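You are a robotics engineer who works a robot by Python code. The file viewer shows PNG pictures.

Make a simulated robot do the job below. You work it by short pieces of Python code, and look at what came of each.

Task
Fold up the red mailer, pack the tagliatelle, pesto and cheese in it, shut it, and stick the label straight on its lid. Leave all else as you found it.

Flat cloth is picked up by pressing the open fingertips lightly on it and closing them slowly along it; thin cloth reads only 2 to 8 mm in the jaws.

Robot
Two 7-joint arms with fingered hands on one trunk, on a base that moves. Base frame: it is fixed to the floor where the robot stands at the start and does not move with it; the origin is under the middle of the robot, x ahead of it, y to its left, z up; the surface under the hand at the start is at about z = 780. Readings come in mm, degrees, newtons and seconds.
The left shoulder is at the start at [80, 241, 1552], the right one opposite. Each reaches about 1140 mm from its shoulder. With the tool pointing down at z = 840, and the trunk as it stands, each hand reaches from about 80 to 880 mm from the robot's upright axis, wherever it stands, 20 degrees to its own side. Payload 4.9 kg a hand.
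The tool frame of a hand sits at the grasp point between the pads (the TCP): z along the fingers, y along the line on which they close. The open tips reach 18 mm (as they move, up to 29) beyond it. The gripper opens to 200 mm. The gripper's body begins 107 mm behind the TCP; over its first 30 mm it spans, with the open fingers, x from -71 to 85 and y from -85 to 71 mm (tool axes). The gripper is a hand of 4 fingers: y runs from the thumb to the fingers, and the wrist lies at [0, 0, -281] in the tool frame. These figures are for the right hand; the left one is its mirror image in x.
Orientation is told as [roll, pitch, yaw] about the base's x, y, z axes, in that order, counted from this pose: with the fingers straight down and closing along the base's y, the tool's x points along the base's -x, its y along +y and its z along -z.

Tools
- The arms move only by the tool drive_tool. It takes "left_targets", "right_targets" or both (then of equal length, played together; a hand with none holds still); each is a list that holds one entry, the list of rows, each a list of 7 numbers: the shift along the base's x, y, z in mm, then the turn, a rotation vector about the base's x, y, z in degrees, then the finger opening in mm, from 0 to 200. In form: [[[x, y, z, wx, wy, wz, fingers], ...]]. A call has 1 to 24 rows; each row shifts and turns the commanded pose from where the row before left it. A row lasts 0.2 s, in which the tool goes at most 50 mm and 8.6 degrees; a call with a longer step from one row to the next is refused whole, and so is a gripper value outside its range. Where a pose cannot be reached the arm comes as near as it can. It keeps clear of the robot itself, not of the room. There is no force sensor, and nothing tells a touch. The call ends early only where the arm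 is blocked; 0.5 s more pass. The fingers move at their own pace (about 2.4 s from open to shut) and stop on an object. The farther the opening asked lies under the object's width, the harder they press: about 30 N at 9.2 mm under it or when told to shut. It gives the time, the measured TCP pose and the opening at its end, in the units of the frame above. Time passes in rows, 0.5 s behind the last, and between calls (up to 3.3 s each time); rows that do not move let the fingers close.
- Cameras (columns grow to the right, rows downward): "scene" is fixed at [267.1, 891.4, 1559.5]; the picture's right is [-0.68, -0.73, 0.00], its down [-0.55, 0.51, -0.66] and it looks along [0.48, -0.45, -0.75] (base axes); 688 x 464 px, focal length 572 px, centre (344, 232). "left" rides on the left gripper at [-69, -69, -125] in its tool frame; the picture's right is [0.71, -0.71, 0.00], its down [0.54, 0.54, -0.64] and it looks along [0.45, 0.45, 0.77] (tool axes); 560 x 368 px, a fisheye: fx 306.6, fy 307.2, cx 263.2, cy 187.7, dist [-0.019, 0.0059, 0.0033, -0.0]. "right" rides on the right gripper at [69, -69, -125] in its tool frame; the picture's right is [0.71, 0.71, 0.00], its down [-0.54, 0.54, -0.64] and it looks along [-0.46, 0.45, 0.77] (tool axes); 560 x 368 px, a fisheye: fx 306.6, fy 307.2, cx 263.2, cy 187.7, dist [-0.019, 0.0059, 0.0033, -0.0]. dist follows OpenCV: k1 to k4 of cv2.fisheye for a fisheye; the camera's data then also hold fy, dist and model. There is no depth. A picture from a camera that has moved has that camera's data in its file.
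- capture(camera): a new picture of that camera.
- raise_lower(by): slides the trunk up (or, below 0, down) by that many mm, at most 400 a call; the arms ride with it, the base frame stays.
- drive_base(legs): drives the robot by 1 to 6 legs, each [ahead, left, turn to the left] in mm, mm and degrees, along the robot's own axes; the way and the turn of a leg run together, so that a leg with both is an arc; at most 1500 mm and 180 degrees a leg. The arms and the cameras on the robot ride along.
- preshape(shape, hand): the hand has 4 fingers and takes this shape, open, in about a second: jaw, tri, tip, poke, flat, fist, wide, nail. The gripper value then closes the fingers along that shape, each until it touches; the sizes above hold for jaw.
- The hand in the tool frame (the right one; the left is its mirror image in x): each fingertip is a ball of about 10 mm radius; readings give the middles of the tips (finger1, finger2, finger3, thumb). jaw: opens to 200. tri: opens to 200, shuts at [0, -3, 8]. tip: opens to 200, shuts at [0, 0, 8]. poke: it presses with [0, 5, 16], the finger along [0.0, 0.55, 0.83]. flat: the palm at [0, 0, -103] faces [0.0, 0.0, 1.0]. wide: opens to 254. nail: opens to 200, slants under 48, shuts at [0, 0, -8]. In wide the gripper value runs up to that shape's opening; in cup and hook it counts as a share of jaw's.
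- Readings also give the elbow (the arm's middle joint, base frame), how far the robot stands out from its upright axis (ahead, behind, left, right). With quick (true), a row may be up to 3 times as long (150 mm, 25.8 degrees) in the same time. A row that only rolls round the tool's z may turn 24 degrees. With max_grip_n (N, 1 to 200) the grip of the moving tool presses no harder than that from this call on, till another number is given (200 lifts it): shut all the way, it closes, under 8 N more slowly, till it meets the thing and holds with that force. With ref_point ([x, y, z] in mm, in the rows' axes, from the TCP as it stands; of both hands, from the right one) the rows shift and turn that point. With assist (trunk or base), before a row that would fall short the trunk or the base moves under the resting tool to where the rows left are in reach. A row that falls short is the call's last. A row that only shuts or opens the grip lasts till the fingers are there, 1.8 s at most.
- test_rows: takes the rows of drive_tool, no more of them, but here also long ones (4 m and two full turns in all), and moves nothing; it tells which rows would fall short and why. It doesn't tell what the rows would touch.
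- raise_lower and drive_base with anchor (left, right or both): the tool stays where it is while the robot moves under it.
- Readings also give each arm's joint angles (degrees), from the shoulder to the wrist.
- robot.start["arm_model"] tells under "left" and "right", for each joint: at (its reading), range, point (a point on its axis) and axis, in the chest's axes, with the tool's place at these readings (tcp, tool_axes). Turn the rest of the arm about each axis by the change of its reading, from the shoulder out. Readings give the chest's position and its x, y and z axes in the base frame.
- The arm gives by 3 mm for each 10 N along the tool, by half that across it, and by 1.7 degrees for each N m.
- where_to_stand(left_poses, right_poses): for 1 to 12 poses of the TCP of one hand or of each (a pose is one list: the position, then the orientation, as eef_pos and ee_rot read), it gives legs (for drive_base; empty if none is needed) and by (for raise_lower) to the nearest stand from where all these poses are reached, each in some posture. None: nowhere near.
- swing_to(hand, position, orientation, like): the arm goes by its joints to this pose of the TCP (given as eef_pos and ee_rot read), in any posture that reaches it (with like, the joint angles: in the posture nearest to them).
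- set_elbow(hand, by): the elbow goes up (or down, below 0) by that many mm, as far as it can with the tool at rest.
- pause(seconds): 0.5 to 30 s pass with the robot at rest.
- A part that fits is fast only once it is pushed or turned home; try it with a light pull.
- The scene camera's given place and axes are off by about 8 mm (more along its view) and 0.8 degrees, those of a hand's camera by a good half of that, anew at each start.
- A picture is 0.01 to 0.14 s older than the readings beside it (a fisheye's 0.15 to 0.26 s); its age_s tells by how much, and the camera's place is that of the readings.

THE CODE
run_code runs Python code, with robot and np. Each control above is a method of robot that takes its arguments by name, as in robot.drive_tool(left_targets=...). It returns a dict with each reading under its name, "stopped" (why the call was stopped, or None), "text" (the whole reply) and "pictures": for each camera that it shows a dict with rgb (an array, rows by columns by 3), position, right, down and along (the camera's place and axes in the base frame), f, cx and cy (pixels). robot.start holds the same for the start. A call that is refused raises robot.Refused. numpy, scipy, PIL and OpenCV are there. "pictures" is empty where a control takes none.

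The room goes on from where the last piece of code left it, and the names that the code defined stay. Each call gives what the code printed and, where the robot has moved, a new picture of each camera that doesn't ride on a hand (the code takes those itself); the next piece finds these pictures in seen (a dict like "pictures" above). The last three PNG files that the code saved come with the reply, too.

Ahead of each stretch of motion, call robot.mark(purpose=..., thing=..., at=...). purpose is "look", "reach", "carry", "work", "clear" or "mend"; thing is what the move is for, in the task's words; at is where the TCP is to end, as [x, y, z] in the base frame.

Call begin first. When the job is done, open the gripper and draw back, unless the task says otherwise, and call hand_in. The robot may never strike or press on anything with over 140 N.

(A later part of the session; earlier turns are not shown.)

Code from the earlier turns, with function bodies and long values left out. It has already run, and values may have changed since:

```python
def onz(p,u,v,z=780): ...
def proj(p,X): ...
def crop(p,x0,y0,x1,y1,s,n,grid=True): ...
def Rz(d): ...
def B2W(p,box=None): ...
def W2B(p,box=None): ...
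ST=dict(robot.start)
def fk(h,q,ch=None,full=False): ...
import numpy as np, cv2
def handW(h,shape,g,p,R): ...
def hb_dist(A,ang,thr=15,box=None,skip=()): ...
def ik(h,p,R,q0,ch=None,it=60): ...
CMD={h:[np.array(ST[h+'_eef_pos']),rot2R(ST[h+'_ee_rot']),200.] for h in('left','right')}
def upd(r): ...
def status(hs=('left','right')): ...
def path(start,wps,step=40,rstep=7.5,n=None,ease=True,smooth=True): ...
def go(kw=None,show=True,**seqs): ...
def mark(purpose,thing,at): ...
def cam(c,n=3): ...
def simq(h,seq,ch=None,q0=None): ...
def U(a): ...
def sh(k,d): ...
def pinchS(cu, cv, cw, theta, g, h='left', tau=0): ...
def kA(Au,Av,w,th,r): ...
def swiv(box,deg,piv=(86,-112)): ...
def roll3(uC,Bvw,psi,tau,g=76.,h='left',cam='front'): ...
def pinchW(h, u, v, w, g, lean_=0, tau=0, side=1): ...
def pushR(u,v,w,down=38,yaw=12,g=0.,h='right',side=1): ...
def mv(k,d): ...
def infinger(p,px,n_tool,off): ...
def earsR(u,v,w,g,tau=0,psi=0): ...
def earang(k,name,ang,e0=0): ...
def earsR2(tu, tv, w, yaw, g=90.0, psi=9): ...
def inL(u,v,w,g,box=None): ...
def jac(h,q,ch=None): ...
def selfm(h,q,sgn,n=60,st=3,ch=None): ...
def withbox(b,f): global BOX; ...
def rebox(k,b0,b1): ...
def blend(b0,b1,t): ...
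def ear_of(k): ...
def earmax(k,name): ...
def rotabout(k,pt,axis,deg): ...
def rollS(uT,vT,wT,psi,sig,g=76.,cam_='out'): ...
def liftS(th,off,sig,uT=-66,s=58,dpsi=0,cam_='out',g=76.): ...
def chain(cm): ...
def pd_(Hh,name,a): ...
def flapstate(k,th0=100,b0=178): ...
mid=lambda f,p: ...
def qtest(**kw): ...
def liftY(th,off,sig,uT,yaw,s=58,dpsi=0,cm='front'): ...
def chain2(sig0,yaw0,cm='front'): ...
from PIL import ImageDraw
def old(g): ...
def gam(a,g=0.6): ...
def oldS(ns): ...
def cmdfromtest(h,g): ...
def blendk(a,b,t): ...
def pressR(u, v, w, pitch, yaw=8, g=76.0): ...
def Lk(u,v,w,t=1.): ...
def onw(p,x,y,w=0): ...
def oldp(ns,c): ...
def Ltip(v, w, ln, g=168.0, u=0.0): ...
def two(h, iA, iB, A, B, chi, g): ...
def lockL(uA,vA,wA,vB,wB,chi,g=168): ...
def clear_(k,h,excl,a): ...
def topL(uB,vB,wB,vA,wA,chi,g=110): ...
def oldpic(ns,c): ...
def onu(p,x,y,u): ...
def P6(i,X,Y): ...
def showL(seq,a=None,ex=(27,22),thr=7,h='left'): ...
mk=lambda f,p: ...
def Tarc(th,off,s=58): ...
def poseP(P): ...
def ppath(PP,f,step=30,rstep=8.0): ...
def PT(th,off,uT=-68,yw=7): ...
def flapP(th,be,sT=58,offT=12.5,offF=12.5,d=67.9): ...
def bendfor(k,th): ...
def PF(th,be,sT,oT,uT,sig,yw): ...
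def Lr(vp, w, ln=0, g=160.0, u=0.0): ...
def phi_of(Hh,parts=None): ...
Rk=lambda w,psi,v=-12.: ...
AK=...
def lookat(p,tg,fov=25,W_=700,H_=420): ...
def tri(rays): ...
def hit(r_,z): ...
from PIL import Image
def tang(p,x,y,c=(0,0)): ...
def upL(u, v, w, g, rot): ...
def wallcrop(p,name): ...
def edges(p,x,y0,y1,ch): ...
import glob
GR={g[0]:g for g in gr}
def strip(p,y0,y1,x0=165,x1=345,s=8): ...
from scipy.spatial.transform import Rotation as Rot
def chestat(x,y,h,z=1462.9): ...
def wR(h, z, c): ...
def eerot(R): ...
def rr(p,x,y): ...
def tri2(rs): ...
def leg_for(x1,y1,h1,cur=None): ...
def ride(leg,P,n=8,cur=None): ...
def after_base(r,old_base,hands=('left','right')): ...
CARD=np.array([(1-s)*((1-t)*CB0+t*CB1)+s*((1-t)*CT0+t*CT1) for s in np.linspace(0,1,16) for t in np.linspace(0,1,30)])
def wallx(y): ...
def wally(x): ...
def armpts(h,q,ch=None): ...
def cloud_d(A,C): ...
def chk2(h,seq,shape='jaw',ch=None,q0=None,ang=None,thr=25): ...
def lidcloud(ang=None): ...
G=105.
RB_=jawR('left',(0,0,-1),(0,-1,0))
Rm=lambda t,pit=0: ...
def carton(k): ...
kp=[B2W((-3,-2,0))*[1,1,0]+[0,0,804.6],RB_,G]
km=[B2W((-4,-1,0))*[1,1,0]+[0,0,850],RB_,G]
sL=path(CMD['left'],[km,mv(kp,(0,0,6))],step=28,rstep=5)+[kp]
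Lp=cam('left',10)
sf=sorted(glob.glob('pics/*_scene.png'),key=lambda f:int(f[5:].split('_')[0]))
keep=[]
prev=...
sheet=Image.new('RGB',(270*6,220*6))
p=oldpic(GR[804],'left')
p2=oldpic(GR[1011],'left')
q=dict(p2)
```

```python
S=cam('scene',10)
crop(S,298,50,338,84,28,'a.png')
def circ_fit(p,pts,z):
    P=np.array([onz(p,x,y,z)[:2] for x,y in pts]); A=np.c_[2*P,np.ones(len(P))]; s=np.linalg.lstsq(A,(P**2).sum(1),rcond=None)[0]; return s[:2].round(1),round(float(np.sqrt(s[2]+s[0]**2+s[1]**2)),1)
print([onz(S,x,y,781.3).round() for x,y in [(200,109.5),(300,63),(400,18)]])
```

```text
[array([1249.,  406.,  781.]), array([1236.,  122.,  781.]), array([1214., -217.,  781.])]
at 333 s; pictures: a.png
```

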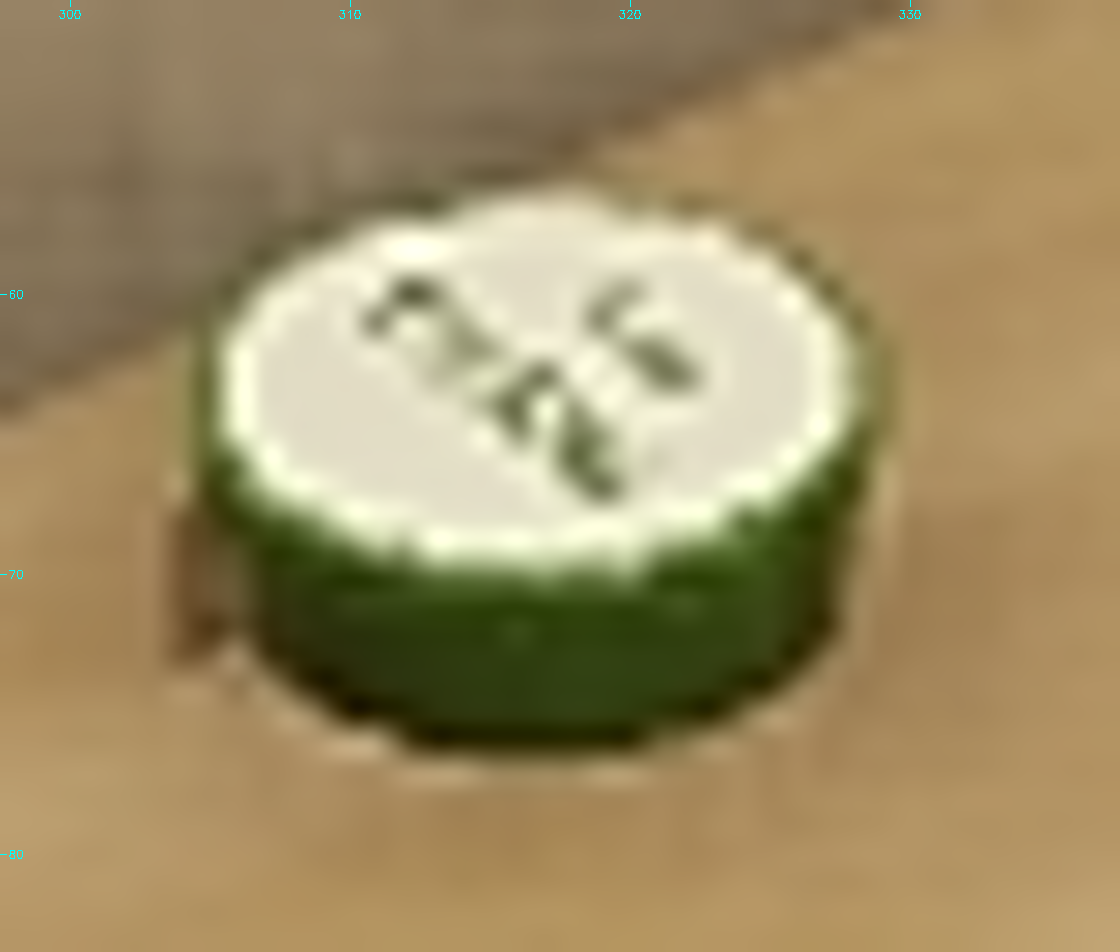

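```python
top=[(304.6,62.5),(306.5,58.6),(311,56),(317,55.5),(323,56.3),(327.6,59.5),(329,63),(327,67.6),(322,70.2),(316,70.8),(310,69.8),(306,66.8)]
bot=[(306.8,72.3),(310,75),(315.5,76.4),(321,75.9),(325,74),(327.3,71.5)]
print('bottom',circ_fit(S,bot,781.3))
for h_ in (14,17,20,23): print(h_,circ_fit(S,top,781.3+h_))
def armpts(h,q,ch=None):
    P,R,pts,ax=fk(h,q[:7],ch,True); out=[]
    for a,b,r0,r1 in [(pts[1],pts[3],75,60),(pts[3],pts[4],60,60),(pts[4],pts[5],60,48),(pts[5],P-R[:,2]*165,48,38)]:
        for t in np.linspace(0,1,9): out.append([*(a+(b-a)*t),r0+(r1-r0)*t])
    return np.array(out)
for ln in (0,8,12,16,20):
  for g in (60,75):
    for nm,c in (('cam right',(-0.06,-1,0)),('cam front',(-1,0.06,0))):
        a=np.radians(ln); R=wR('left',(np.sin(a)*0.998,-0.06*np.sin(a),-np.cos(a)),c); H_=handW('left','jaw',g,-R[:,2]*8,R); e=H_[:,:3]@np.array([0.998,-0.06,0])+H_[:,3]
        if nm=='cam right': print(ln,g,'reach toward wall',e.max().round(),int(H_[e.argmax(),4]),'lowest',(H_[:,2]-H_[:,3]).min().round(1))
```

```text
bottom (array([1182.9,  113.3]), 25.4)
14 (array([1190.4,  106.7]), 31.9)
17 (array([1186.7,  109.8]), 31.8)
20 (array([1183.1,  112.9]), 31.7)
23 (array([1179.5,  116. ]), 31.6)
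0 60 reach toward wall 75.0 50 lowest -10.0
0 75 reach toward wall 75.0 50 lowest -10.0
8 60 reach toward wall 55.0 50 lowest -13.9
8 75 reach toward wall 57.0 0 lowest -14.7
12 60 reach toward wall 49.0 0 lowest -15.9
12 75 reach toward wall 52.0 0 lowest -17.1
16 60 reach toward wall 45.0 1 lowest -17.8
16 75 reach toward wall 50.0 1 lowest -19.4
20 60 reach toward wall 43.0 1 lowest -19.7
20 75 reach toward wall 47.0 1 lowest -21.6
at 333 s; pictures: none, as the robot has not moved
```

```python
PES=np.array([1183,113,781.3]); nW=np.array([0.998,-0.062,0])
a=np.radians(3); RP=wR('left',np.sin(a)*nW+[0,0,-np.cos(a)],(-0.062,-1,0)); pG=PES-27*nW+[0,0,22]
LC=lidcloud()
def edge_gap(x,y): return (Rz(3.96)@np.array([492.5-x,18-y,0]))[0]
for st in [(255,150,-25),(255,200,-30),(260,250,-35),(265,300,-45),(260,220,-45),(262,260,-55)]:
  for cz in (1543,1500,1463):
    ch=chestat(*st,z=cz); q,e=ik('left',pG,RP,np.array([10,45,25,35,-15,-75,40.]),ch)
    A=armpts('left',q,ch); print(st,cz,'gap',round(edge_gap(*st[:2])),q.round(),round(e,1),'lid',round(cloud_d(A,LC)),'card',round(cloud_d(A,CARD)))
```

```text
(255, 150, -25) 1543 gap 246 [  7.  56.  31.   6. -30. -57.  56.] 15.1 lid 76 card 370
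(255, 150, -25) 1500 gap 246 [  3.  49.  23.  26. -19. -71.  54.] 0.2 lid 14 card 366
(255, 150, -25) 1463 gap 246 [  0.  46.  24.  38. -17. -79.  52.] 0.0 lid -21 card 364
(255, 200, -30) 1543 gap 250 [  9.  55.  32.   7. -31. -58.  59.] 12.8 lid 79 card 361
(255, 200, -30) 1500 gap 250 [  4.  48.  24.  28. -19. -72.  56.] 0.1 lid 16 card 354
(255, 200, -30) 1463 gap 250 [  2.  45.  25.  40. -18. -80.  54.] 0.0 lid -13 card 351
(260, 250, -35) 1543 gap 248 [  8.  51.  30.  17. -26. -62.  60.] 6.8 lid 62 card 350
(260, 250, -35) 1500 gap 248 [  5.  46.  25.  32. -19. -74.  58.] 0.0 lid 18 card 341
(260, 250, -35) 1463 gap 248 [  3.  44.  25.  42. -18. -81.  57.] 0.0 lid -5 card 338
(265, 300, -45) 1543 gap 246 [ 13.  45.  27.  29. -21. -68.  60.] 0.1 lid 41 card 340
(265, 300, -45) 1500 gap 246 [ 10.  41.  28.  43. -19. -78.  58.] 0.2 lid 7 card 335
(265, 300, -45) 1463 gap 246 [  8.  40.  28.  51. -18. -84.  57.] 0.3 lid -6 card 331
(260, 220, -45) 1543 gap 246 [ 16.  38.  28.  42. -18. -74.  52.] 0.1 lid -4 card 369
(260, 220, -45) 1500 gap 246 [ 13.  36.  29.  52. -17. -82.  51.] 0.0 lid -31 card 366
(260, 220, -45) 1463 gap 246 [ 12.  36.  29.  58. -17. -87.  50.] 0.2 lid -42 card 363
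(262, 260, -55) 1543 gap 247 [ 22.  35.  32.  48. -19. -76.  51.] 0.0 lid -16 card 371
(262, 260, -55) 1500 gap 247 [ 20.  34.  32.  57. -18. -84.  50.] 0.0 lid -39 card 367
(262, 260, -55) 1463 gap 247 [ 18.  33.  33.  63. -18. -89.  49.] 0.0 lid -46 card 365
at 333 s; pictures: none, as the robot has not moved
```

```python
for st in [(268,340,-50),(270,370,-55),(272,400,-60),(270,340,-58),(268,360,-65)]:
  for cz in (1543,1510):
    ch=chestat(*st,z=cz); q,e=ik('left',pG,RP,np.array([15,45,25,35,-15,-75,55.]),ch)
    A=armpts('left',q,ch); print(st,cz,'gap',round(edge_gap(*st[:2])),q.round(),round(e,1),'lid',round(cloud_d(A,LC)),'card',round(cloud_d(A,CARD)))
w=robot.where_to_stand(left_poses=[list(pG)+list(eerot(RP))]); print(w['text'][:400])
```

```text
(268, 340, -50) 1543 gap 246 [ 17.  44.  25.  30. -19. -69.  62.] 0.2 lid 46 card 329
(268, 340, -50) 1510 gap 246 [ 14.  41.  25.  41. -17. -77.  61.] 0.1 lid 22 card 323
(270, 370, -55) 1543 gap 246 [ 20.  43.  26.  33. -19. -70.  63.] 0.0 lid 45 card 325
(270, 370, -55) 1510 gap 246 [ 17.  40.  26.  43. -18. -77.  62.] 0.0 lid 23 card 319
(272, 400, -60) 1543 gap 246 [ 23.  42.  27.  34. -19. -71.  63.] 0.1 lid 45 card 322
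(272, 400, -60) 1510 gap 246 [ 21.  40.  27.  44. -18. -78.  62.] 0.0 lid 25 card 316
(270, 340, -58) 1543 gap 244 [ 22.  37.  28.  43. -18. -75.  58.] 0.0 lid 15 card 339
(270, 340, -58) 1510 gap 244 [ 21.  36.  28.  51. -17. -81.  57.] 0.1 lid -1 card 335
(268, 360, -65) 1543 gap 248 [ 28.  36.  30.  46. -18. -76.  57.] 0.0 lid 7 card 345
(268, 360, -65) 1510 gap 248 [ 27.  35.  30.  53. -18. -81.  56.] 0.0 lid -9 card 341
legs: [[225.0, 0.0, 0.0]]
by: -200.0
at 333 s; pictures: scene
```

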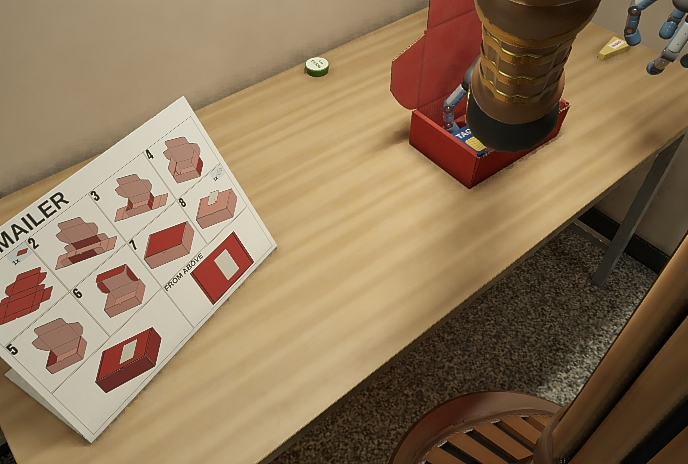

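```python
k=CMD['left']
ko=[k[0],k[1],143.]
Rpit=lambda d,R: Rot.from_rotvec(np.radians(-d)*np.array([0.3,0.95,0])).as_matrix()@R
W_=[[B2W((-5,0,70)),RB_,143.],[B2W((-14,40,122)),RB_,135.],[B2W((-24,150,146)),Rpit(2,RB_),120.],[np.array([755,290,940.]),Rpit(5,RB_),110.],[np.array([880,360,940.]),Rpit(5,RP),110.],[np.array([1030,335,925.]),Rpit(3,RP),110.]]
sL=[ko,ko]+path(ko,W_,step=48,rstep=6)
print(len(sL)); chk2('left',sL,thr=25); print(qtest(left=sL))
ch=chestat(268,340,-50,1542.5); qe=simq('left',sL)[-1][:7]
legA=leg_for(268,340,-50); print(legA, ride(legA,CMD['right'][0],4).round().tolist())
q=qe
for t in np.linspace(0,1,9):
    c=ride(legA,[252.3,407.7,0],8)[int(round(t*8))]; ch=chestat(c[0],c[1],-25.6+legA[2]*t,1542.5); q,e=ik('left',sL[-1][0],sL[-1][1],q,ch)
print(q.round(),e)
kh=[pG+[-12,25,62],RP,108.]
s2=path(sL[-1],[[np.array([1105,235,900.]),RP,108.],kh],step=45,rstep=5)
chk2('left',s2+[[pG,RP,108.]],ch=ch,q0=q)
```

```text
18
0 [743.  35. 805.] 143 q [-41, 26, 11, 60, -5, -86, 96, 0] card h/a 436 397 lid a 43 wall 404 477 tab 5 {'floor': (3.0, 7), 'F': (9.2, 21), 'B': (12.7, 0), 'lid': (12.8, 0)}
1 [743.  35. 805.] 143 q [-41, 26, 11, 60, -5, -86, 96, 0] card h/a 436 397 lid a 43 wall 404 477 tab 5 {'floor': (3.0, 7), 'F': (9.2, 21), 'B': (12.7, 0), 'lid': (12.8, 0)}
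2 [742.  36. 827.] 143 q [-42, 25, 11, 64, -5, -89, 96, 0] card h/a 438 399 lid a 43 wall 405 477 tab 28 {'F': (9.6, 21), 'B': (13.4, 1), 'lid': (13.4, 1)}
3 [740.  41. 867.] 141 q [-42, 24, 11, 72, -4, -95, 96, 0] card h/a 439 401 lid a 49 wall 408 482 tab 67 {'F': (13.4, 32), 'B': (20.9, 12), 'lid': (16.7, 0)}
4 [737.  71. 901.] 136 q [-42, 20, 12, 82, -4, -102, 95, 0] card h/a 418 393 lid a 59 wall 414 511 tab 102 {'F': (24.4, 37), 'lid': (24.1, 0), 'tuck': (24.8, 50)}
5 [736. 106. 915.] 131 q [-42, 17, 12, 89, -4, -105, 94, 0] card h/a 388 380 lid a 65 wall 418 547 tab 115 {}
6 [737. 149. 924.] 125 q [-41, 12, 13, 97, -3, -107, 92, 0] card h/a 349 366 lid a 72 wall 421 590 tab 123 {}
7 [738. 192. 930.] 120 q [-39, 7, 13, 103, -3, -109, 90, 0] card h/a 311 355 lid a 85 wall 425 634 tab 129 {}
8 [742. 237. 936.] 116 q [-38, 3, 15, 109, -2, -109, 87, 0] card h/a 270 346 lid a 109 wall 426 680 tab 133 {}
9 [751. 278. 940.] 112 q [-36, -1, 16, 114, -2, -109, 84, 0] card h/a 232 323 lid a 126 wall 421 723 tab 136 {}
10 [767. 308. 940.] 110 q [-34, -3, 18, 116, -2, -108, 81, 0] card h/a 200 293 lid a 131 wall 409 754 tab 136 {}
11 [803. 335. 940.] 110 q [-32, -2, 21, 115, -2, -107, 76, 0] card h/a 166 255 lid a 132 wall 377 784 tab 135 {}
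12 [847. 355. 940.] 110 q [-29, 1, 24, 111, -3, -106, 70, 0] card h/a 142 219 lid a 135 wall 335 806 tab 134 {}
13 [889. 360. 940.] 110 q [-27, 6, 26, 107, -4, -104, 66, 0] card h/a 136 197 lid a 138 wall 294 815 tab 134 {}
14 [929. 359. 938.] 110 q [-24, 11, 28, 101, -6, -103, 62, 0] card h/a 130 185 lid a 144 wall 254 817 tab 132 {}
15 [970. 354. 933.] 110 q [-21, 17, 28, 93, -9, -101, 58, 0] card h/a 132 183 lid a 155 wall 212 814 tab 128 {}
16 [1013.  342.  927.] 110 q [-19, 23, 28, 84, -11, -98, 56, 0] card h/a 146 195 lid a 171 wall 168 805 tab 123 {}
17 [1030.  335.  925.] 110 q [-17, 25, 28, 80, -12, -96, 56, 0] card h/a 157 200 lid a 176 wall 150 799 tab 120 {}
OK
[54.3, -44.2, -24.4] [[544.0, -162.0, 1005.0], [488.0, -206.0, 1005.0], [428.0, -243.0, 1005.0], [365.0, -275.0, 1005.0], [298.0, -299.0, 1005.0]]
[   2.   11.   43.  101.   -7. -103.   44.] 0.010331102142518336
0 [1044.  320.  922.] 110 q [2, 14, 43, 97, -9, -102, 44, 0] card h/a 175 223 lid a 123 wall 134 785 tab 118 {}
1 [1070.  289.  915.] 109 q [3, 19, 42, 90, -13, -100, 45, 0] card h/a 213 246 lid a 103 wall 105 756 tab 112 {}
2 [1092.  257.  906.] 108 q [4, 24, 41, 83, -15, -97, 46, 0] card h/a 253 268 lid a 82 wall 80 725 tab 104 {}
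3 [1111.  224.  897.] 108 q [5, 28, 40, 76, -18, -94, 48, 0] card h/a 292 291 lid a 60 wall 59 693 tab 95 {}
4 [1126.  190.  885.] 108 q [6, 32, 39, 68, -20, -90, 50, 0] card h/a 330 313 lid a 44 wall 40 660 tab 83 {}
5 [1140.  154.  871.] 108 q [7, 36, 38, 59, -21, -86, 53, 0] card h/a 370 333 lid a 30 wall 25 625 tab 70 {}
6 [1144.  140.  865.] 108 q [7, 37, 37, 55, -22, -84, 55, 0] card h/a 385 341 lid a 27 wall 19 611 tab 64 {}
7 [1156.  115.  803.] 108 q [14, 45, 35, 30, -26, -69, 60, 0] card h/a 421 341 lid a 40 wall 6 587 tab 2 {}
at 333 s; pictures: scene
```

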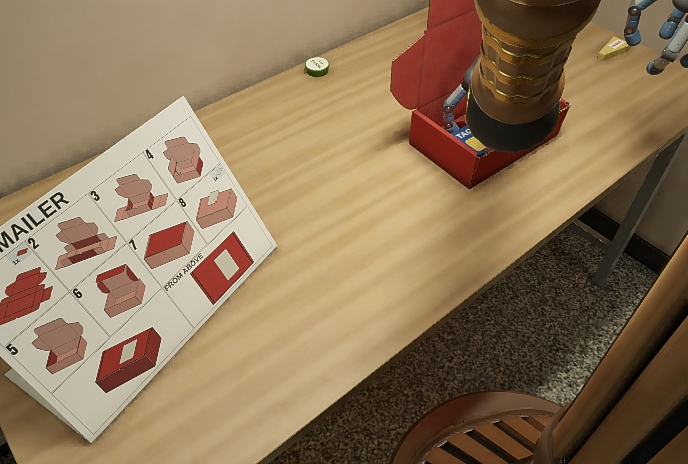

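```python
mark('clear','tagliatelle',sL[4][0])
go(left=sL[:5],show=False)
Lq=cam('left',3); Image.fromarray(Lq['rgb']).resize((1120,736),Image.LANCZOS).save('l.png')
ok_=abs(ST['left_gripper_width']-131)<8 and ST['stopped'] is None
print(ST['left_gripper_width'],ok_)
if ok_:
    mark('reach','pesto',pG)
    go(left=sL[5:])
```

```text
["left joints allow a turn about the tool's z of: [320.0, -80.0]"]
135.9 True
["left joints allow a turn about the tool's z of: [250.0, -150.0]"]
t 338.9 stopped None base [252.3, 407.7, -25.6] chest [256.1, 406.5, 1542.1]
left p [1031.6  332.3  925. ] box [254.  322.5 141.4] err [ 1.6 -2.7  0. ] rerr [ 0.5 -0.1  0.6] g 109.2 
   q [-17.5, 25.3, 27.5, 80.3, -12.6, -96.8, 56.9] elbow [604.1, 454.2, 1153.6] 
   tips [[-64.9, 0.3, 8.0], [0.1, 64.2, 7.8], [64.9, -0.3, 8.1], [0.3, -64.1, 7.9]]
right p [ 544.1 -163.1 1004.5] box [-180.9 -219.7  220.9] err [ 0.5 -1.3 -0.9] rerr [ 0.  -0.6 -0.2] g 76.3 
   q [15.3, -3.7, 7.3, 125.8, 6.6, -108.0, -64.5] elbow [229.1, 144.8, 1093.5] 
   tips [[47.0, 0.3, 8.4], [-0.2, 47.4, 8.1], [-48.0, -0.5, 8.1], [-0.3, -47.5, 8.1]]
at 339 s; pictures: scene, l.png
```

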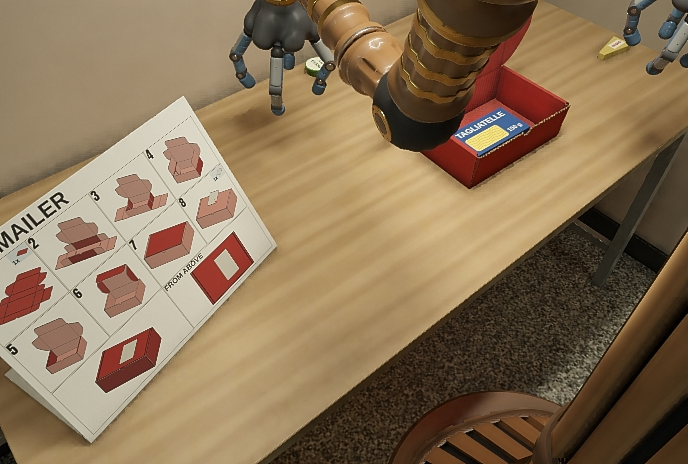

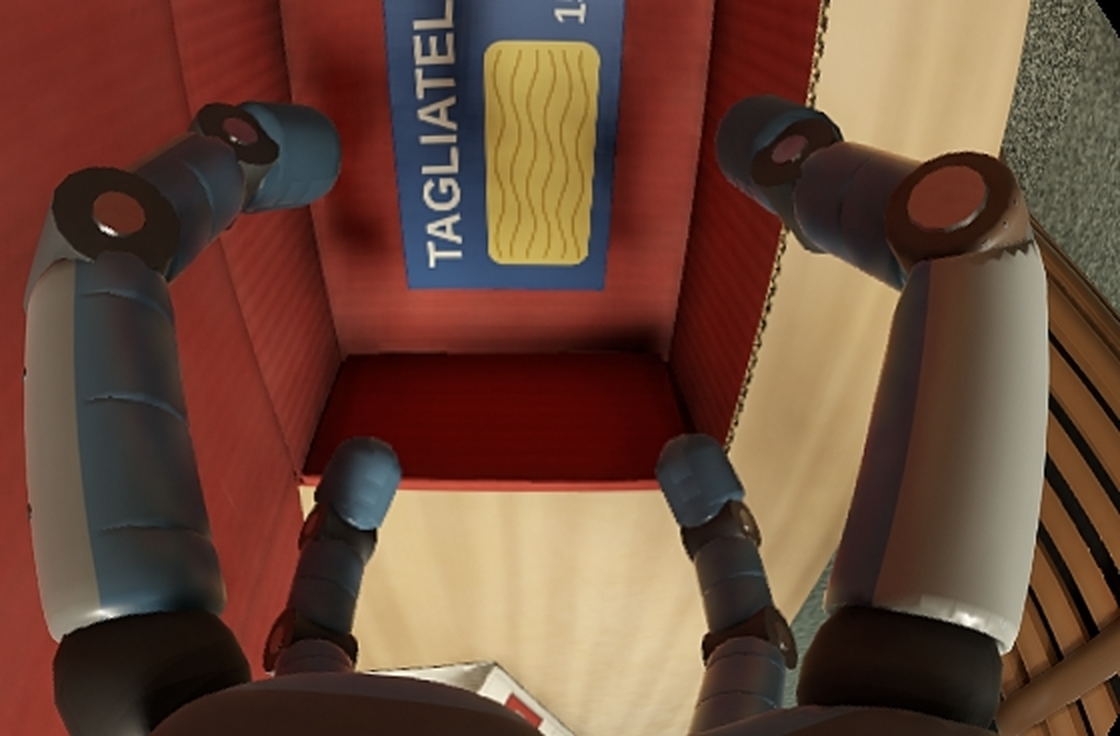

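```python
def after_base2(r):
    upd(r)
    for h in ('left','right'): cmdfromtest(h,CMD[h][2])
legA=leg_for(268,345,-51); print(legA)
r=robot.drive_base(legs=[legA],anchor='left'); print(r['stopped'], [l for l in r['text'].split('\n') if not l.startswith(('left_','right_'))])
after_base2(r); status()
print('gap',edge_gap(*ST['robot x, y, heading'][:2]))
kh=[pG+[-14,25,62],RP,108.]
s2=path(CMD['left'],[[np.array([1105,235,900.]),RP,108.],kh],step=45,rstep=5)
chk2('left',s2+[[pG,RP,108.]]); print(qtest(left=s2+[[pG,RP,108.]]))
```

```text
[51.6, -39.8, -25.4]
None ['time_s: 343.1', 'trunk travel left (down, up): [-561.0, 279.0]', 'robot x, y, heading: [268.1, 347.3, -51.1]', 'stands out: [592.0, 300.0, 686.0, 467.0]', 'chest position: [269.3, 344.2, 1542.4]', 'chest axes: [[0.6285, -0.7778, -0.0023], [0.7778, 0.6285, -0.0004], [0.0017, -0.0015, 1.0]]']
t 343.1 stopped None base [268.1, 347.3, -51.1] chest [269.3, 344.2, 1542.4]
left p [1031.2  332.2  924.6] box [253.7 322.3 141. ] err [ 0.7  0.7 -0.3] rerr [-0.  -0.2 -0.1] g 109.2 
   q [3.0, 10.3, 42.0, 101.6, -6.7, -103.3, 45.8] elbow [599.7, 372.5, 1109.2] 
   tips [[-64.9, 0.3, 8.0], [0.1, 64.2, 7.8], [64.9, -0.3, 8.1], [0.3, -64.1, 7.9]]
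right p [ 283.1 -293.3 1005.8] box [-427.4 -375.6  222.2] err [-0.5  1.3  0.4] rerr [-0.3 -0.2 -0. ] g 76.3 
   q [15.3, -3.7, 7.2, 125.6, 6.6, -108.0, -64.5] elbow [128.8, 121.3, 1093.3] 
   tips [[47.0, 0.3, 8.4], [-0.2, 47.4, 8.1], [-48.0, -0.5, 8.1], [-0.3, -47.5, 8.1]]
gap 246.60571289521275
0 [1045.  317.  922.] 110 q [4, 14, 41, 97, -9, -102, 46, 0] card h/a 178 224 lid a 123 wall 133 782 tab 118 {}
1 [1071.  287.  915.] 109 q [4, 19, 40, 91, -12, -100, 46, 0] card h/a 216 244 lid a 103 wall 104 754 tab 112 {}
2 [1093.  256.  906.] 108 q [5, 23, 39, 83, -15, -98, 47, 0] card h/a 254 266 lid a 85 wall 79 724 tab 104 {}
3 [1111.  224.  897.] 108 q [6, 27, 38, 76, -17, -95, 49, 0] card h/a 292 287 lid a 64 wall 58 692 tab 95 {}
4 [1126.  190.  885.] 108 q [7, 31, 38, 69, -19, -91, 51, 0] card h/a 330 308 lid a 47 wall 41 659 tab 83 {}
5 [1138.  154.  871.] 108 q [7, 35, 37, 60, -21, -86, 54, 0] card h/a 369 328 lid a 32 wall 26 625 tab 69 {}
6 [1142.  140.  865.] 108 q [8, 36, 36, 56, -21, -84, 56, 0] card h/a 385 336 lid a 28 wall 21 611 tab 64 {}
7 [1156.  115.  803.] 108 q [14, 44, 34, 32, -25, -69, 60, 0] card h/a 421 337 lid a 39 wall 6 587 tab 2 {}
OK
at 343 s; pictures: scene
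```

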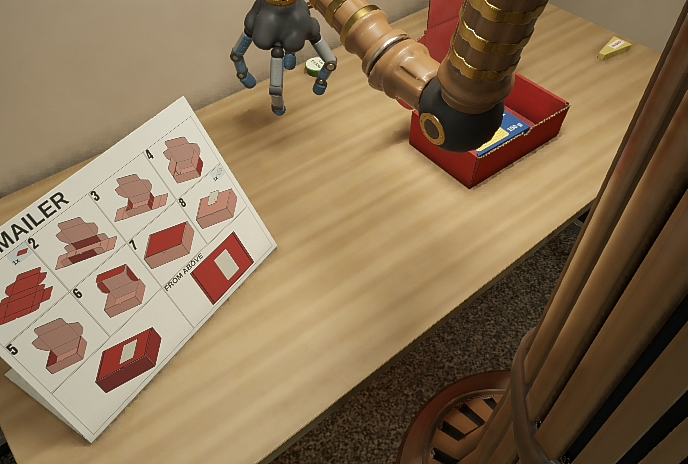

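```python
mark('reach','pesto',pG)
go(left=s2)
Lp=cam('left',6); LD=Lp
print('lid clearance',cloud_d(armpts('left',np.array(ST['left_joint angles'])),lidcloud()))
Image.fromarray(Lp['rgb']).resize((1120,736),Image.LANCZOS).save('l.png')
im,fn=lookat(Lp,PES+[0,0,15],fov=30,W_=800,H_=800); Image.fromarray(np.array(im)).save('a.png')
```

```text
["left joints allow a turn about the tool's z of: [240.0, -130.0]"]
t 345.5 stopped None base [268.1, 347.3, -51.1] chest [270.1, 344.0, 1541.9]
left p [1141.8  140.5  865.3] box [383.1 142.8  81.7] err [-0.3  0.8  0. ] rerr [-0.  -0.4 -0. ] g 107.7 
   q [7.3, 35.1, 35.5, 58.8, -20.1, -85.2, 55.5] elbow [726.3, 259.2, 1196.0] 
   tips [[-63.8, 0.5, 7.7], [0.1, 64.2, 7.8], [64.3, -0.2, 8.5], [0.3, -64.1, 7.9]]
right p [ 285.3 -295.1 1004.8] box [-425.  -377.1  221.2] err [ 1.7 -0.5 -0.6] rerr [-0.3 -0.2 -0. ] g 76.3 
   q [15.3, -3.8, 7.3, 125.8, 6.6, -108.0, -64.5] elbow [129.0, 122.7, 1094.0] 
   tips [[47.0, 0.3, 8.4], [-0.2, 47.4, 8.1], [-48.0, -0.5, 8.1], [-0.3, -47.5, 8.1]]
lid clearance 28.498789934713088
at 346 s; pictures: scene, l.png, a.png
```

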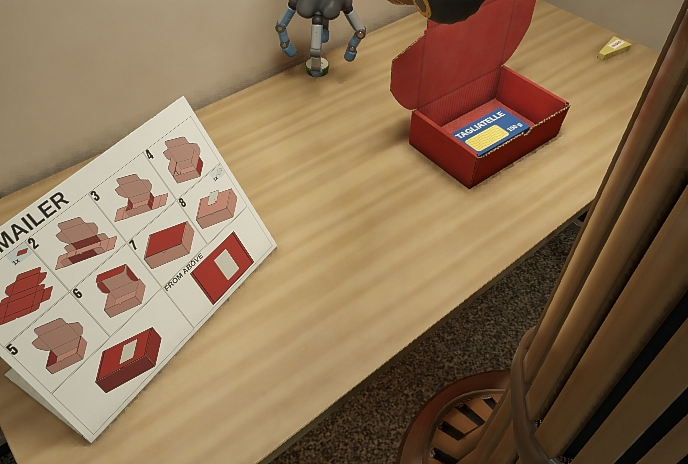

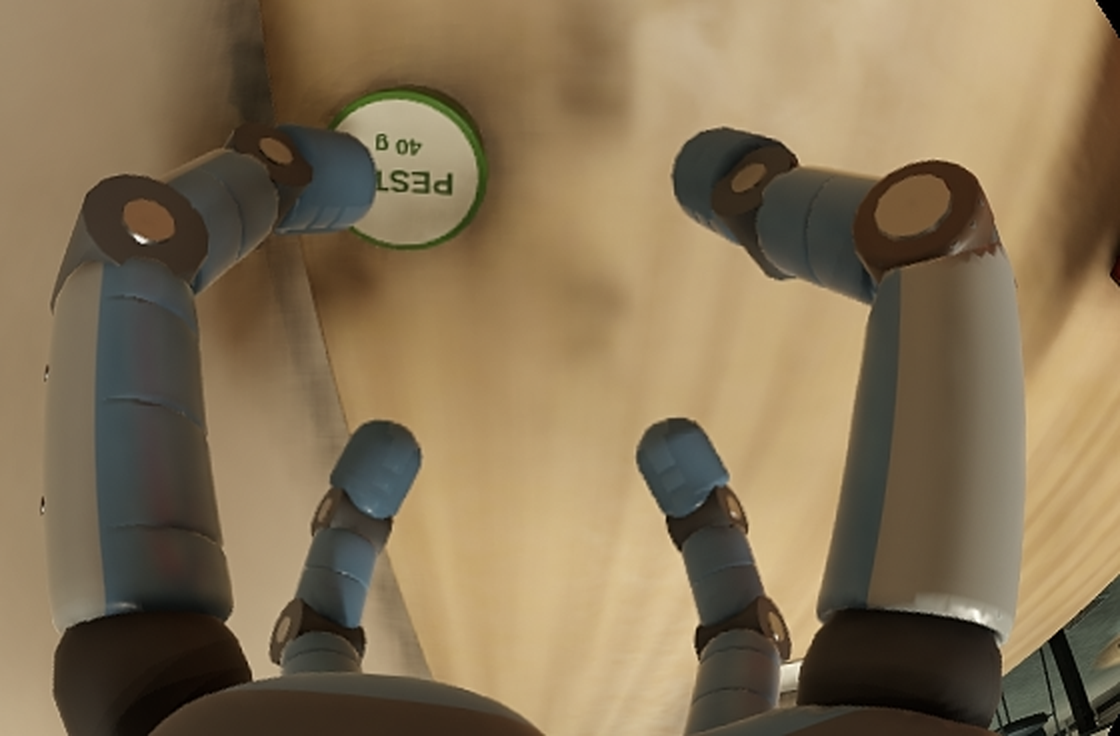

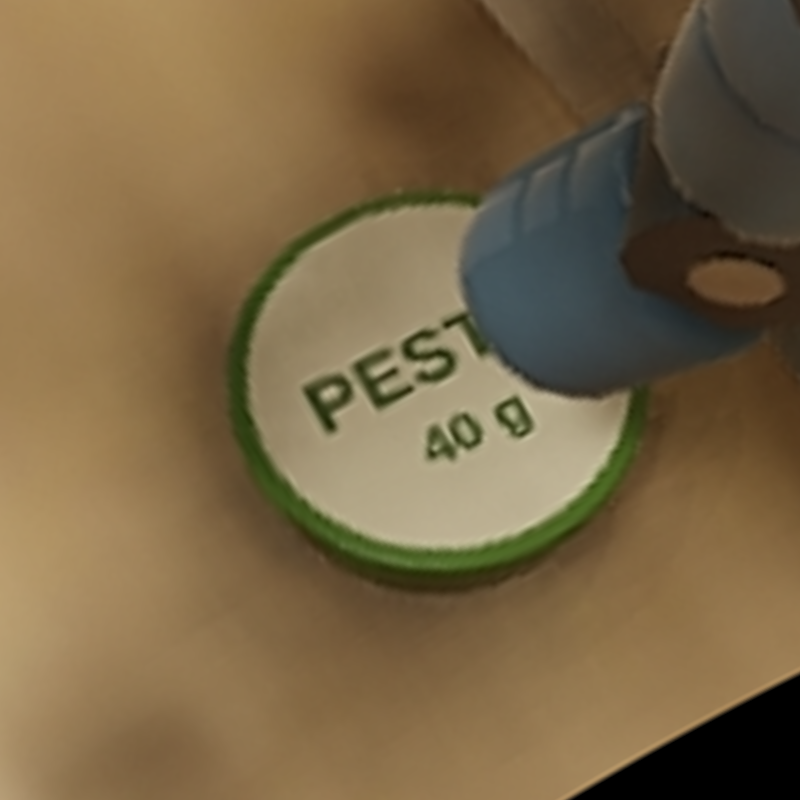

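```python
lab=[(246,380),(262,305),(310,245),(380,212),(440,205),(258,440),(310,510),(380,543),(450,549),(530,527),(590,478),(625,420)]
for h_ in (17,20,23,26):
    P=np.array([hit(fn(x,y),781.3+h_)[:2] for x,y in lab]); A=np.c_[2*P,np.ones(len(P))]; s=np.linalg.lstsq(A,(P**2).sum(1),rcond=None)[0]
    r_=np.sqrt(s[2]+s[0]**2+s[1]**2); print(h_,s[:2].round(1),r_.round(1),'scene px',np.round(proj(S,np.array([s[0],s[1],781.3+h_])),1))
print('rim',[np.linalg.norm(hit(fn(x,y),801.3)[:2]-s[:2]).round(1) for x,y in [(227,380),(420,190),(645,410)]])
print('edge',[onz(LD,x/2,y/2,781.3).round(1) for x,y in [(261,10),(272,110),(315,310),(343,410),(420,640)]])
```

```text
17 [1189.7  113.2] 27.4 scene px [314.8  63. ]
20 [1188.5  112. ] 26.8 scene px [315.5  61.9]
23 [1187.9  110.8] 26.4 scene px [316.   60.8]
26 [1186.4  109.9] 25.9 scene px [316.6  59.7]
rim [np.float64(28.8), np.float64(32.3), np.float64(29.3)]
edge [array([1235.8,   48.6,  781.3]), array([1239.7,   87.3,  781.3]), array([1244.6,  178.3,  781.3]), array([1247.4,  238.4,  781.3]), array([1261.6,  500.4,  781.3])]
at 346 s; pictures: none, as the robot has not moved
```

```python
PES=np.array([1188.3,112,781.3])
a=np.radians(2.5); RP2=wR('left',np.sin(a)*nW+[0,0,-np.cos(a)],(-0.062,-1,0))
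pG=PES-27*nW+[0.3,-0.8,21.6]
kg=[pG,RP2,108.]; km=[pG+[-4,3,30],RP2,108.]
sL=path(CMD['left'],[km,kg],step=26,rstep=5)
chk2('left',sL); t_=qtest(left=sL); print(t_)
if t_=='OK':
    go(left=sL,show=False); status(('left',))
    Lp=cam('left',3); Image.fromarray(Lp['rgb']).resize((1120,736),Image.LANCZOS).save('l0.png')
    e=np.array(ST['left_eef_pos'])-pG
    if np.abs(e).max()<4 and ST['stopped'] is None:
        go(left=[[kg[0],kg[1],0.]],kw=dict(max_grip_n=10))
        Lp=cam('left',3); Image.fromarray(Lp['rgb']).resize((1120,736),Image.LANCZOS).save('l.png')
```

```text
0 [1147.  132.  859.] 108 q [9, 38, 35, 53, -21, -83, 57, 0] card h/a 394 337 lid a 28 wall 16 603 tab 58 {}
1 [1154.  121.  845.] 108 q [10, 40, 34, 46, -22, -79, 58, 0] card h/a 409 341 lid a 31 wall 8 592 tab 44 {}
2 [1158.  115.  829.] 108 q [12, 43, 34, 39, -24, -75, 59, 0] card h/a 418 341 lid a 37 wall 3 587 tab 28 {}
3 [1161.  113.  811.] 108 q [15, 45, 33, 31, -25, -70, 61, 0] card h/a 424 338 lid a 46 wall 0 585 tab 10 {}
4 [1162.  113.  803.] 108 q [16, 46, 33, 27, -26, -68, 62, 0] card h/a 425 337 lid a 52 wall -1 585 tab 2 {}
OK
["left joints allow a turn about the tool's z of: [240.0, -110.0]"]
t 347.6 stopped None base [268.1, 347.3, -51.1] chest [270.4, 344.0, 1541.9]
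left p [1161.3  113.9  803.4] box [405.1 118.3  19.8] err [-0.4  1.   0.5] rerr [-0.2 -0.2 -0. ] g 107.7 
   q [14.3, 43.8, 33.4, 32.9, -24.0, -70.1, 60.2] elbow [786.3, 253.9, 1245.5] 
   tips [[-63.8, 0.5, 7.7], [0.1, 64.2, 7.8], [64.3, -0.2, 8.5], [0.3, -64.1, 7.9]]
["left joints allow a turn about the tool's z of: [240.0, -110.0]"]
t 351.1 stopped None base [268.1, 347.3, -51.1] chest [270.4, 344.0, 1541.9]
left p [1161.7  114.1  803.4] box [405.5 118.5  19.8] err [0.  1.2 0.5] rerr [-0.1 -0.3 -0. ] g 39.7 
   q [14.3, 43.8, 33.4, 32.8, -24.0, -70.0, 60.2] elbow [786.3, 253.9, 1245.5] 
   tips [[-49.4, -0.2, 9.5], [0.0, 54.3, 8.2], [20.7, 0.4, 8.0], [0.3, -17.6, 7.6]]
right p [ 285.4 -295.  1004.8] box [-424.9 -377.   221.2] err [ 1.8 -0.4 -0.6] rerr [-0.3 -0.2 -0. ] g 76.3 
   q [15.4, -3.8, 7.3, 125.8, 6.6, -108.0, -64.5] elbow [129.0, 122.7, 1094.0] 
   tips [[47.0, 0.3, 8.4], [-0.2, 47.4, 8.1], [-48.0, -0.5, 8.1], [-0.3, -47.5, 8.1]]
at 352 s; pictures: scene, l0.png, l.png
```

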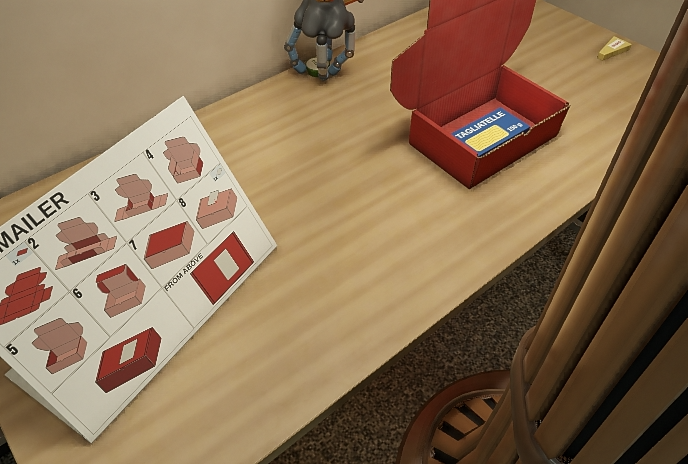

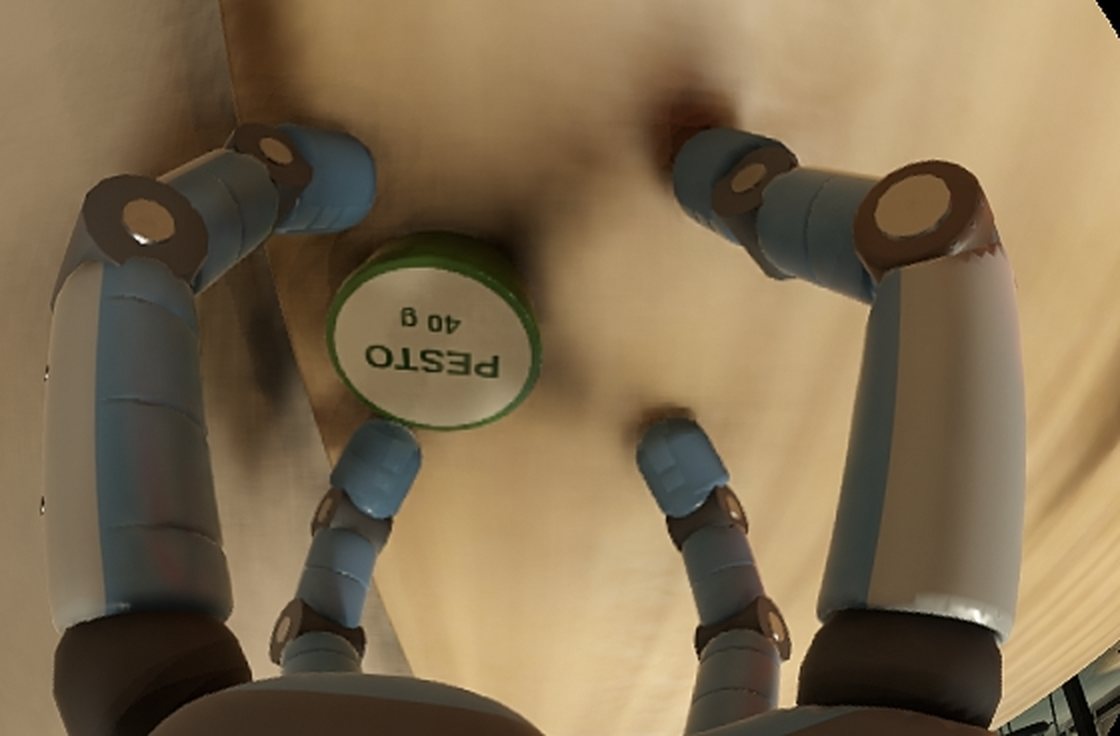

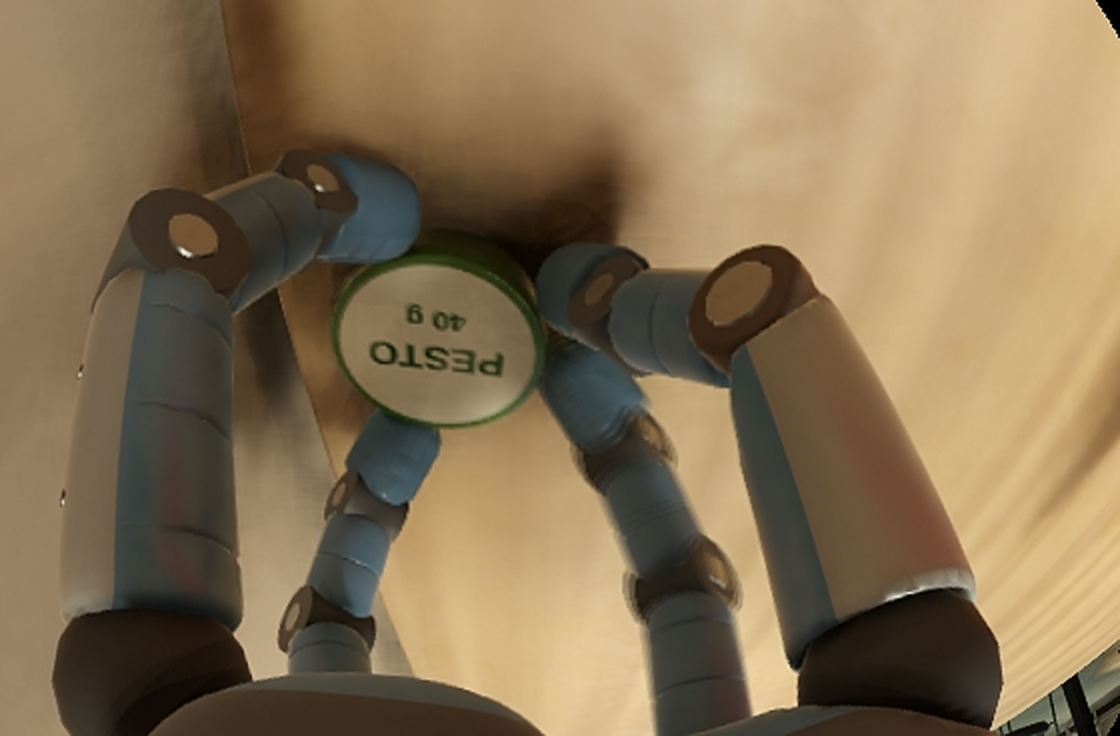

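```python
def greenc(p):
    a=p['rgb'].astype(int); m=(a[...,1]>a[...,0]+8)&(a[...,1]>a[...,2]+15); ys,xs=np.nonzero(m); return (round(xs.mean(),1),round(ys.mean(),1),len(xs)) if len(xs) else None
g0=greenc(cam('left',1)); 
W_=[[pG+[-4,3,26],RP2,0.],[pG+[-22,32,66],RP2,0.],[np.array([1100,235,900.]),RP,0.],[np.array([1020,335,925.]),Rpit(3,RP),0.]]
sL=[[pG+[-0.7,0.5,9],RP2,0.]]+path([pG+[-0.7,0.5,9],RP2,0.],W_,step=40,rstep=5)
chk2('left',[[k[0],k[1],80.] for k in sL]); print(qtest(left=sL))
mark('carry','pesto',B2W((0,45,45)))
go(left=sL[:3],show=False)
g1=greenc(cam('left',1)); print(g0,g1,ST['left_fingertips'])
if g1 and abs(g1[0]-g0[0])+abs(g1[1]-g0[1])<14:
    go(left=sL[3:])
Lp=cam('left',3); Image.fromarray(Lp['rgb']).resize((1120,736),Image.LANCZOS).save('l.png')
```

```text
0 [1161.  113.  812.] 80 q [15, 45, 33, 32, -25, -71, 61, 0] card h/a 430 338 lid a 45 wall 0 586 tab 11 {}
1 [1157.  116.  830.] 80 q [12, 42, 34, 40, -23, -76, 59, 0] card h/a 423 340 lid a 35 wall 4 588 tab 30 {}
2 [1144.  136.  862.] 80 q [8, 37, 35, 54, -21, -84, 56, 0] card h/a 396 335 lid a 29 wall 19 608 tab 61 {}
3 [1130.  165.  879.] 80 q [7, 33, 36, 64, -19, -89, 54, 0] card h/a 362 322 lid a 36 wall 35 635 tab 78 {}
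4 [1116.  200.  891.] 80 q [6, 29, 37, 72, -18, -93, 51, 0] card h/a 323 301 lid a 52 wall 52 669 tab 90 {}
5 [1100.  235.  900.] 80 q [6, 25, 38, 80, -16, -97, 49, 0] card h/a 284 279 lid a 71 wall 71 702 tab 99 {}
6 [1080.  266.  909.] 80 q [5, 21, 39, 87, -13, -99, 47, 0] card h/a 247 258 lid a 94 wall 94 732 tab 107 {}
7 [1057.  296.  916.] 80 q [4, 16, 41, 94, -11, -101, 47, 0] card h/a 210 237 lid a 110 wall 122 761 tab 114 {}
8 [1031.  324.  923.] 80 q [2, 11, 42, 100, -7, -103, 46, 0] card h/a 174 216 lid a 131 wall 152 788 tab 120 {}
9 [1020.  335.  925.] 80 q [2, 9, 42, 103, -6, -104, 47, 0] card h/a 161 203 lid a 141 wall 164 799 tab 122 {}
OK
["left joints allow a turn about the tool's z of: [250.0, -130.0]"]
(np.float64(230.5), np.float64(155.6), 353) (np.float64(300.7), np.float64(198.5), 473) [[-48.2, -0.8, 7.8], [1.2, 51.1, 8.5], [13.9, -1.1, 7.6], [-0.3, -13.5, 6.2]]
at 353 s; pictures: scene, l.png
```

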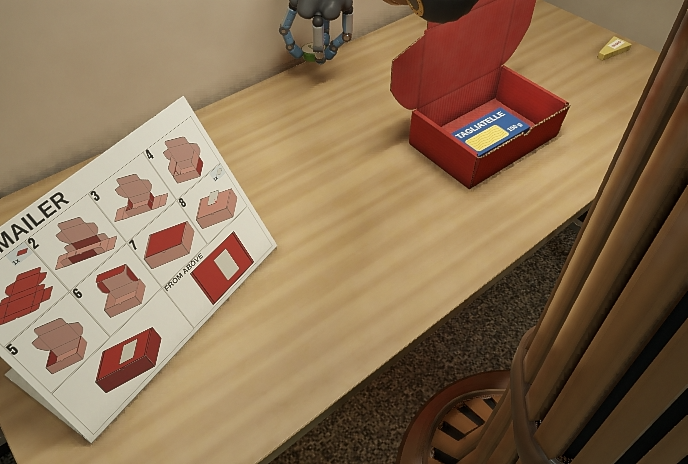

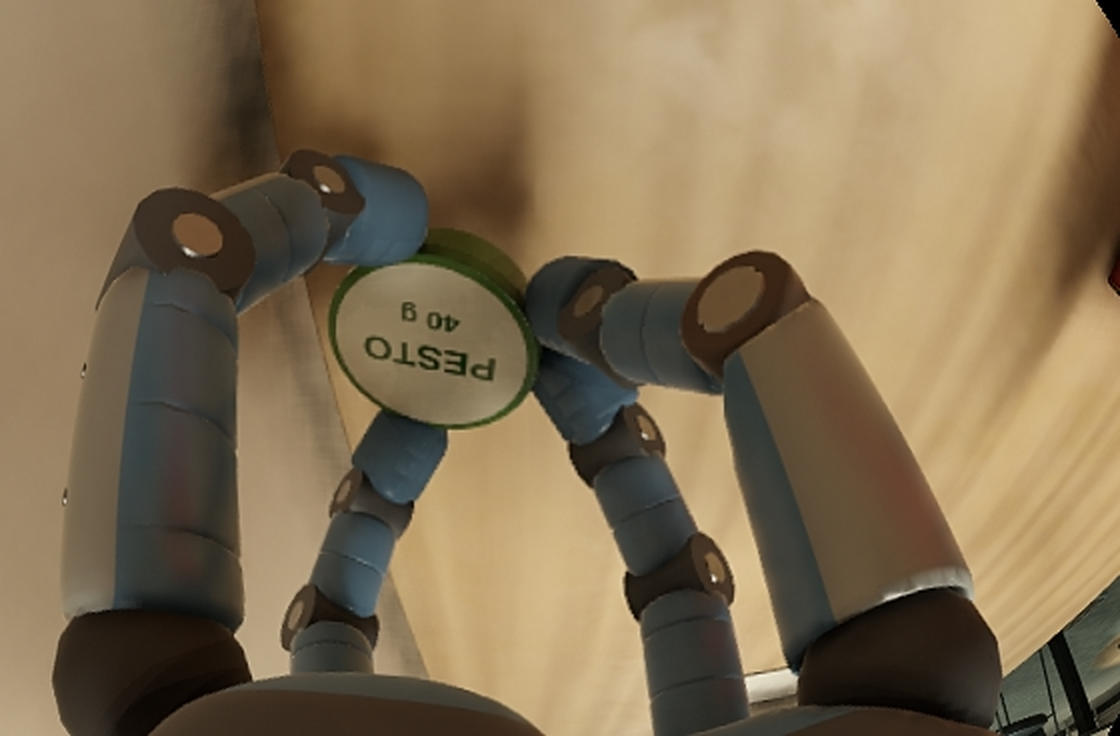

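```python
print(qtest(left=sL[3:]))
go(left=sL[3:])
Lp=cam('left',3); Image.fromarray(Lp['rgb']).resize((1120,736),Image.LANCZOS).save('l.png')
c_=B2W((-520,0,0)); print(c_,edge_gap(*c_[:2]))
legB=leg_for(c_[0],c_[1],-5.8); print(legB)
cur=ST['robot x, y, heading']
Pb=ride(legB,[cur[0],cur[1],0],8); print([round(edge_gap(*p[:2])) for p in Pb])
PR=ride(legB,CMD['right'][0],8); print(PR.round().tolist(),[round(p[1]-wally(p[0])) for p in PR])
q=np.array(ST['left_joint angles'])
for i,c in enumerate(Pb):
    ch=chestat(c[0],c[1],cur[2]+legB[2]*i/8,1542.3); q,e=ik('left',CMD['left'][0],CMD['left'][1],q,ch); print(q.round(),round(e,1),round(cloud_d(armpts('left',q,ch),lidcloud())))
```

```text
OK
["left joints allow a turn about the tool's z of: [220.0, -200.0]"]
t 355.1 stopped None base [268.1, 347.3, -51.1] chest [269.6, 342.8, 1543.1]
left p [1019.6  336.1  925.7] box [241.7 325.  142.1] err [-0.4  1.1  0.7] rerr [ 0.  -0.  -0.2] g 38.2 
   q [7.0, 7.9, 36.6, 103.5, -4.4, -103.6, 47.4] elbow [592.8, 389.9, 1105.9] 
   tips [[-48.2, -0.8, 7.8], [0.1, 50.8, 6.7], [13.9, -1.1, 7.6], [-0.3, -13.5, 6.2]]
right p [ 285.7 -295.5 1004.6] box [-424.6 -377.5  221. ] err [ 2.1 -0.9 -0.8] rerr [-0.3 -0.2 -0. ] g 76.3 
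   q [15.3, -3.6, 7.2, 125.5, 6.5, -107.9, -64.5] elbow [128.1, 119.5, 1096.5] 
   tips [[47.0, 0.3, 8.4], [-0.2, 47.4, 8.1], [-48.0, -0.5, 8.1], [-0.3, -47.5, 8.1]]
[228.94  89.69 783.6 ] 267.88690112066433
[90.6, -251.7, 45.3]
[247, 260, 271, 279, 283, 284, 282, 277, 268]
[[284.0, -295.0, 1005.0], [331.0, -319.0, 1005.0], [380.0, -339.0, 1005.0], [432.0, -354.0, 1005.0], [484.0, -364.0, 1005.0], [537.0, -369.0, 1005.0], [591.0, -368.0, 1005.0], [644.0, -362.0, 1005.0], [696.0, -351.0, 1005.0]] [235, 214, 198, 187, 181, 180, 185, 195, 210]
[   7.    9.   37.  102.   -5. -103.   47.] 0.1 142
[   6.   12.   35.   99.   -6. -103.   45.] 0.0 139
[   5.   15.   32.   95.   -7. -101.   42.] 0.0 138
[   4.   18.   30.   91.   -8. -100.   41.] 0.0 137
[  2.  20.  28.  87.  -9. -99.  39.] 0.0 137
[  1.  23.  26.  83.  -9. -98.  37.] 0.0 137
[ -1.  25.  24.  79.  -9. -97.  36.] 0.0 137
[ -3.  27.  22.  76.  -8. -96.  34.] 0.0 134
[ -5.  29.  20.  72.  -8. -94.  33.] 0.0 131
at 355 s; pictures: scene, l.png
```

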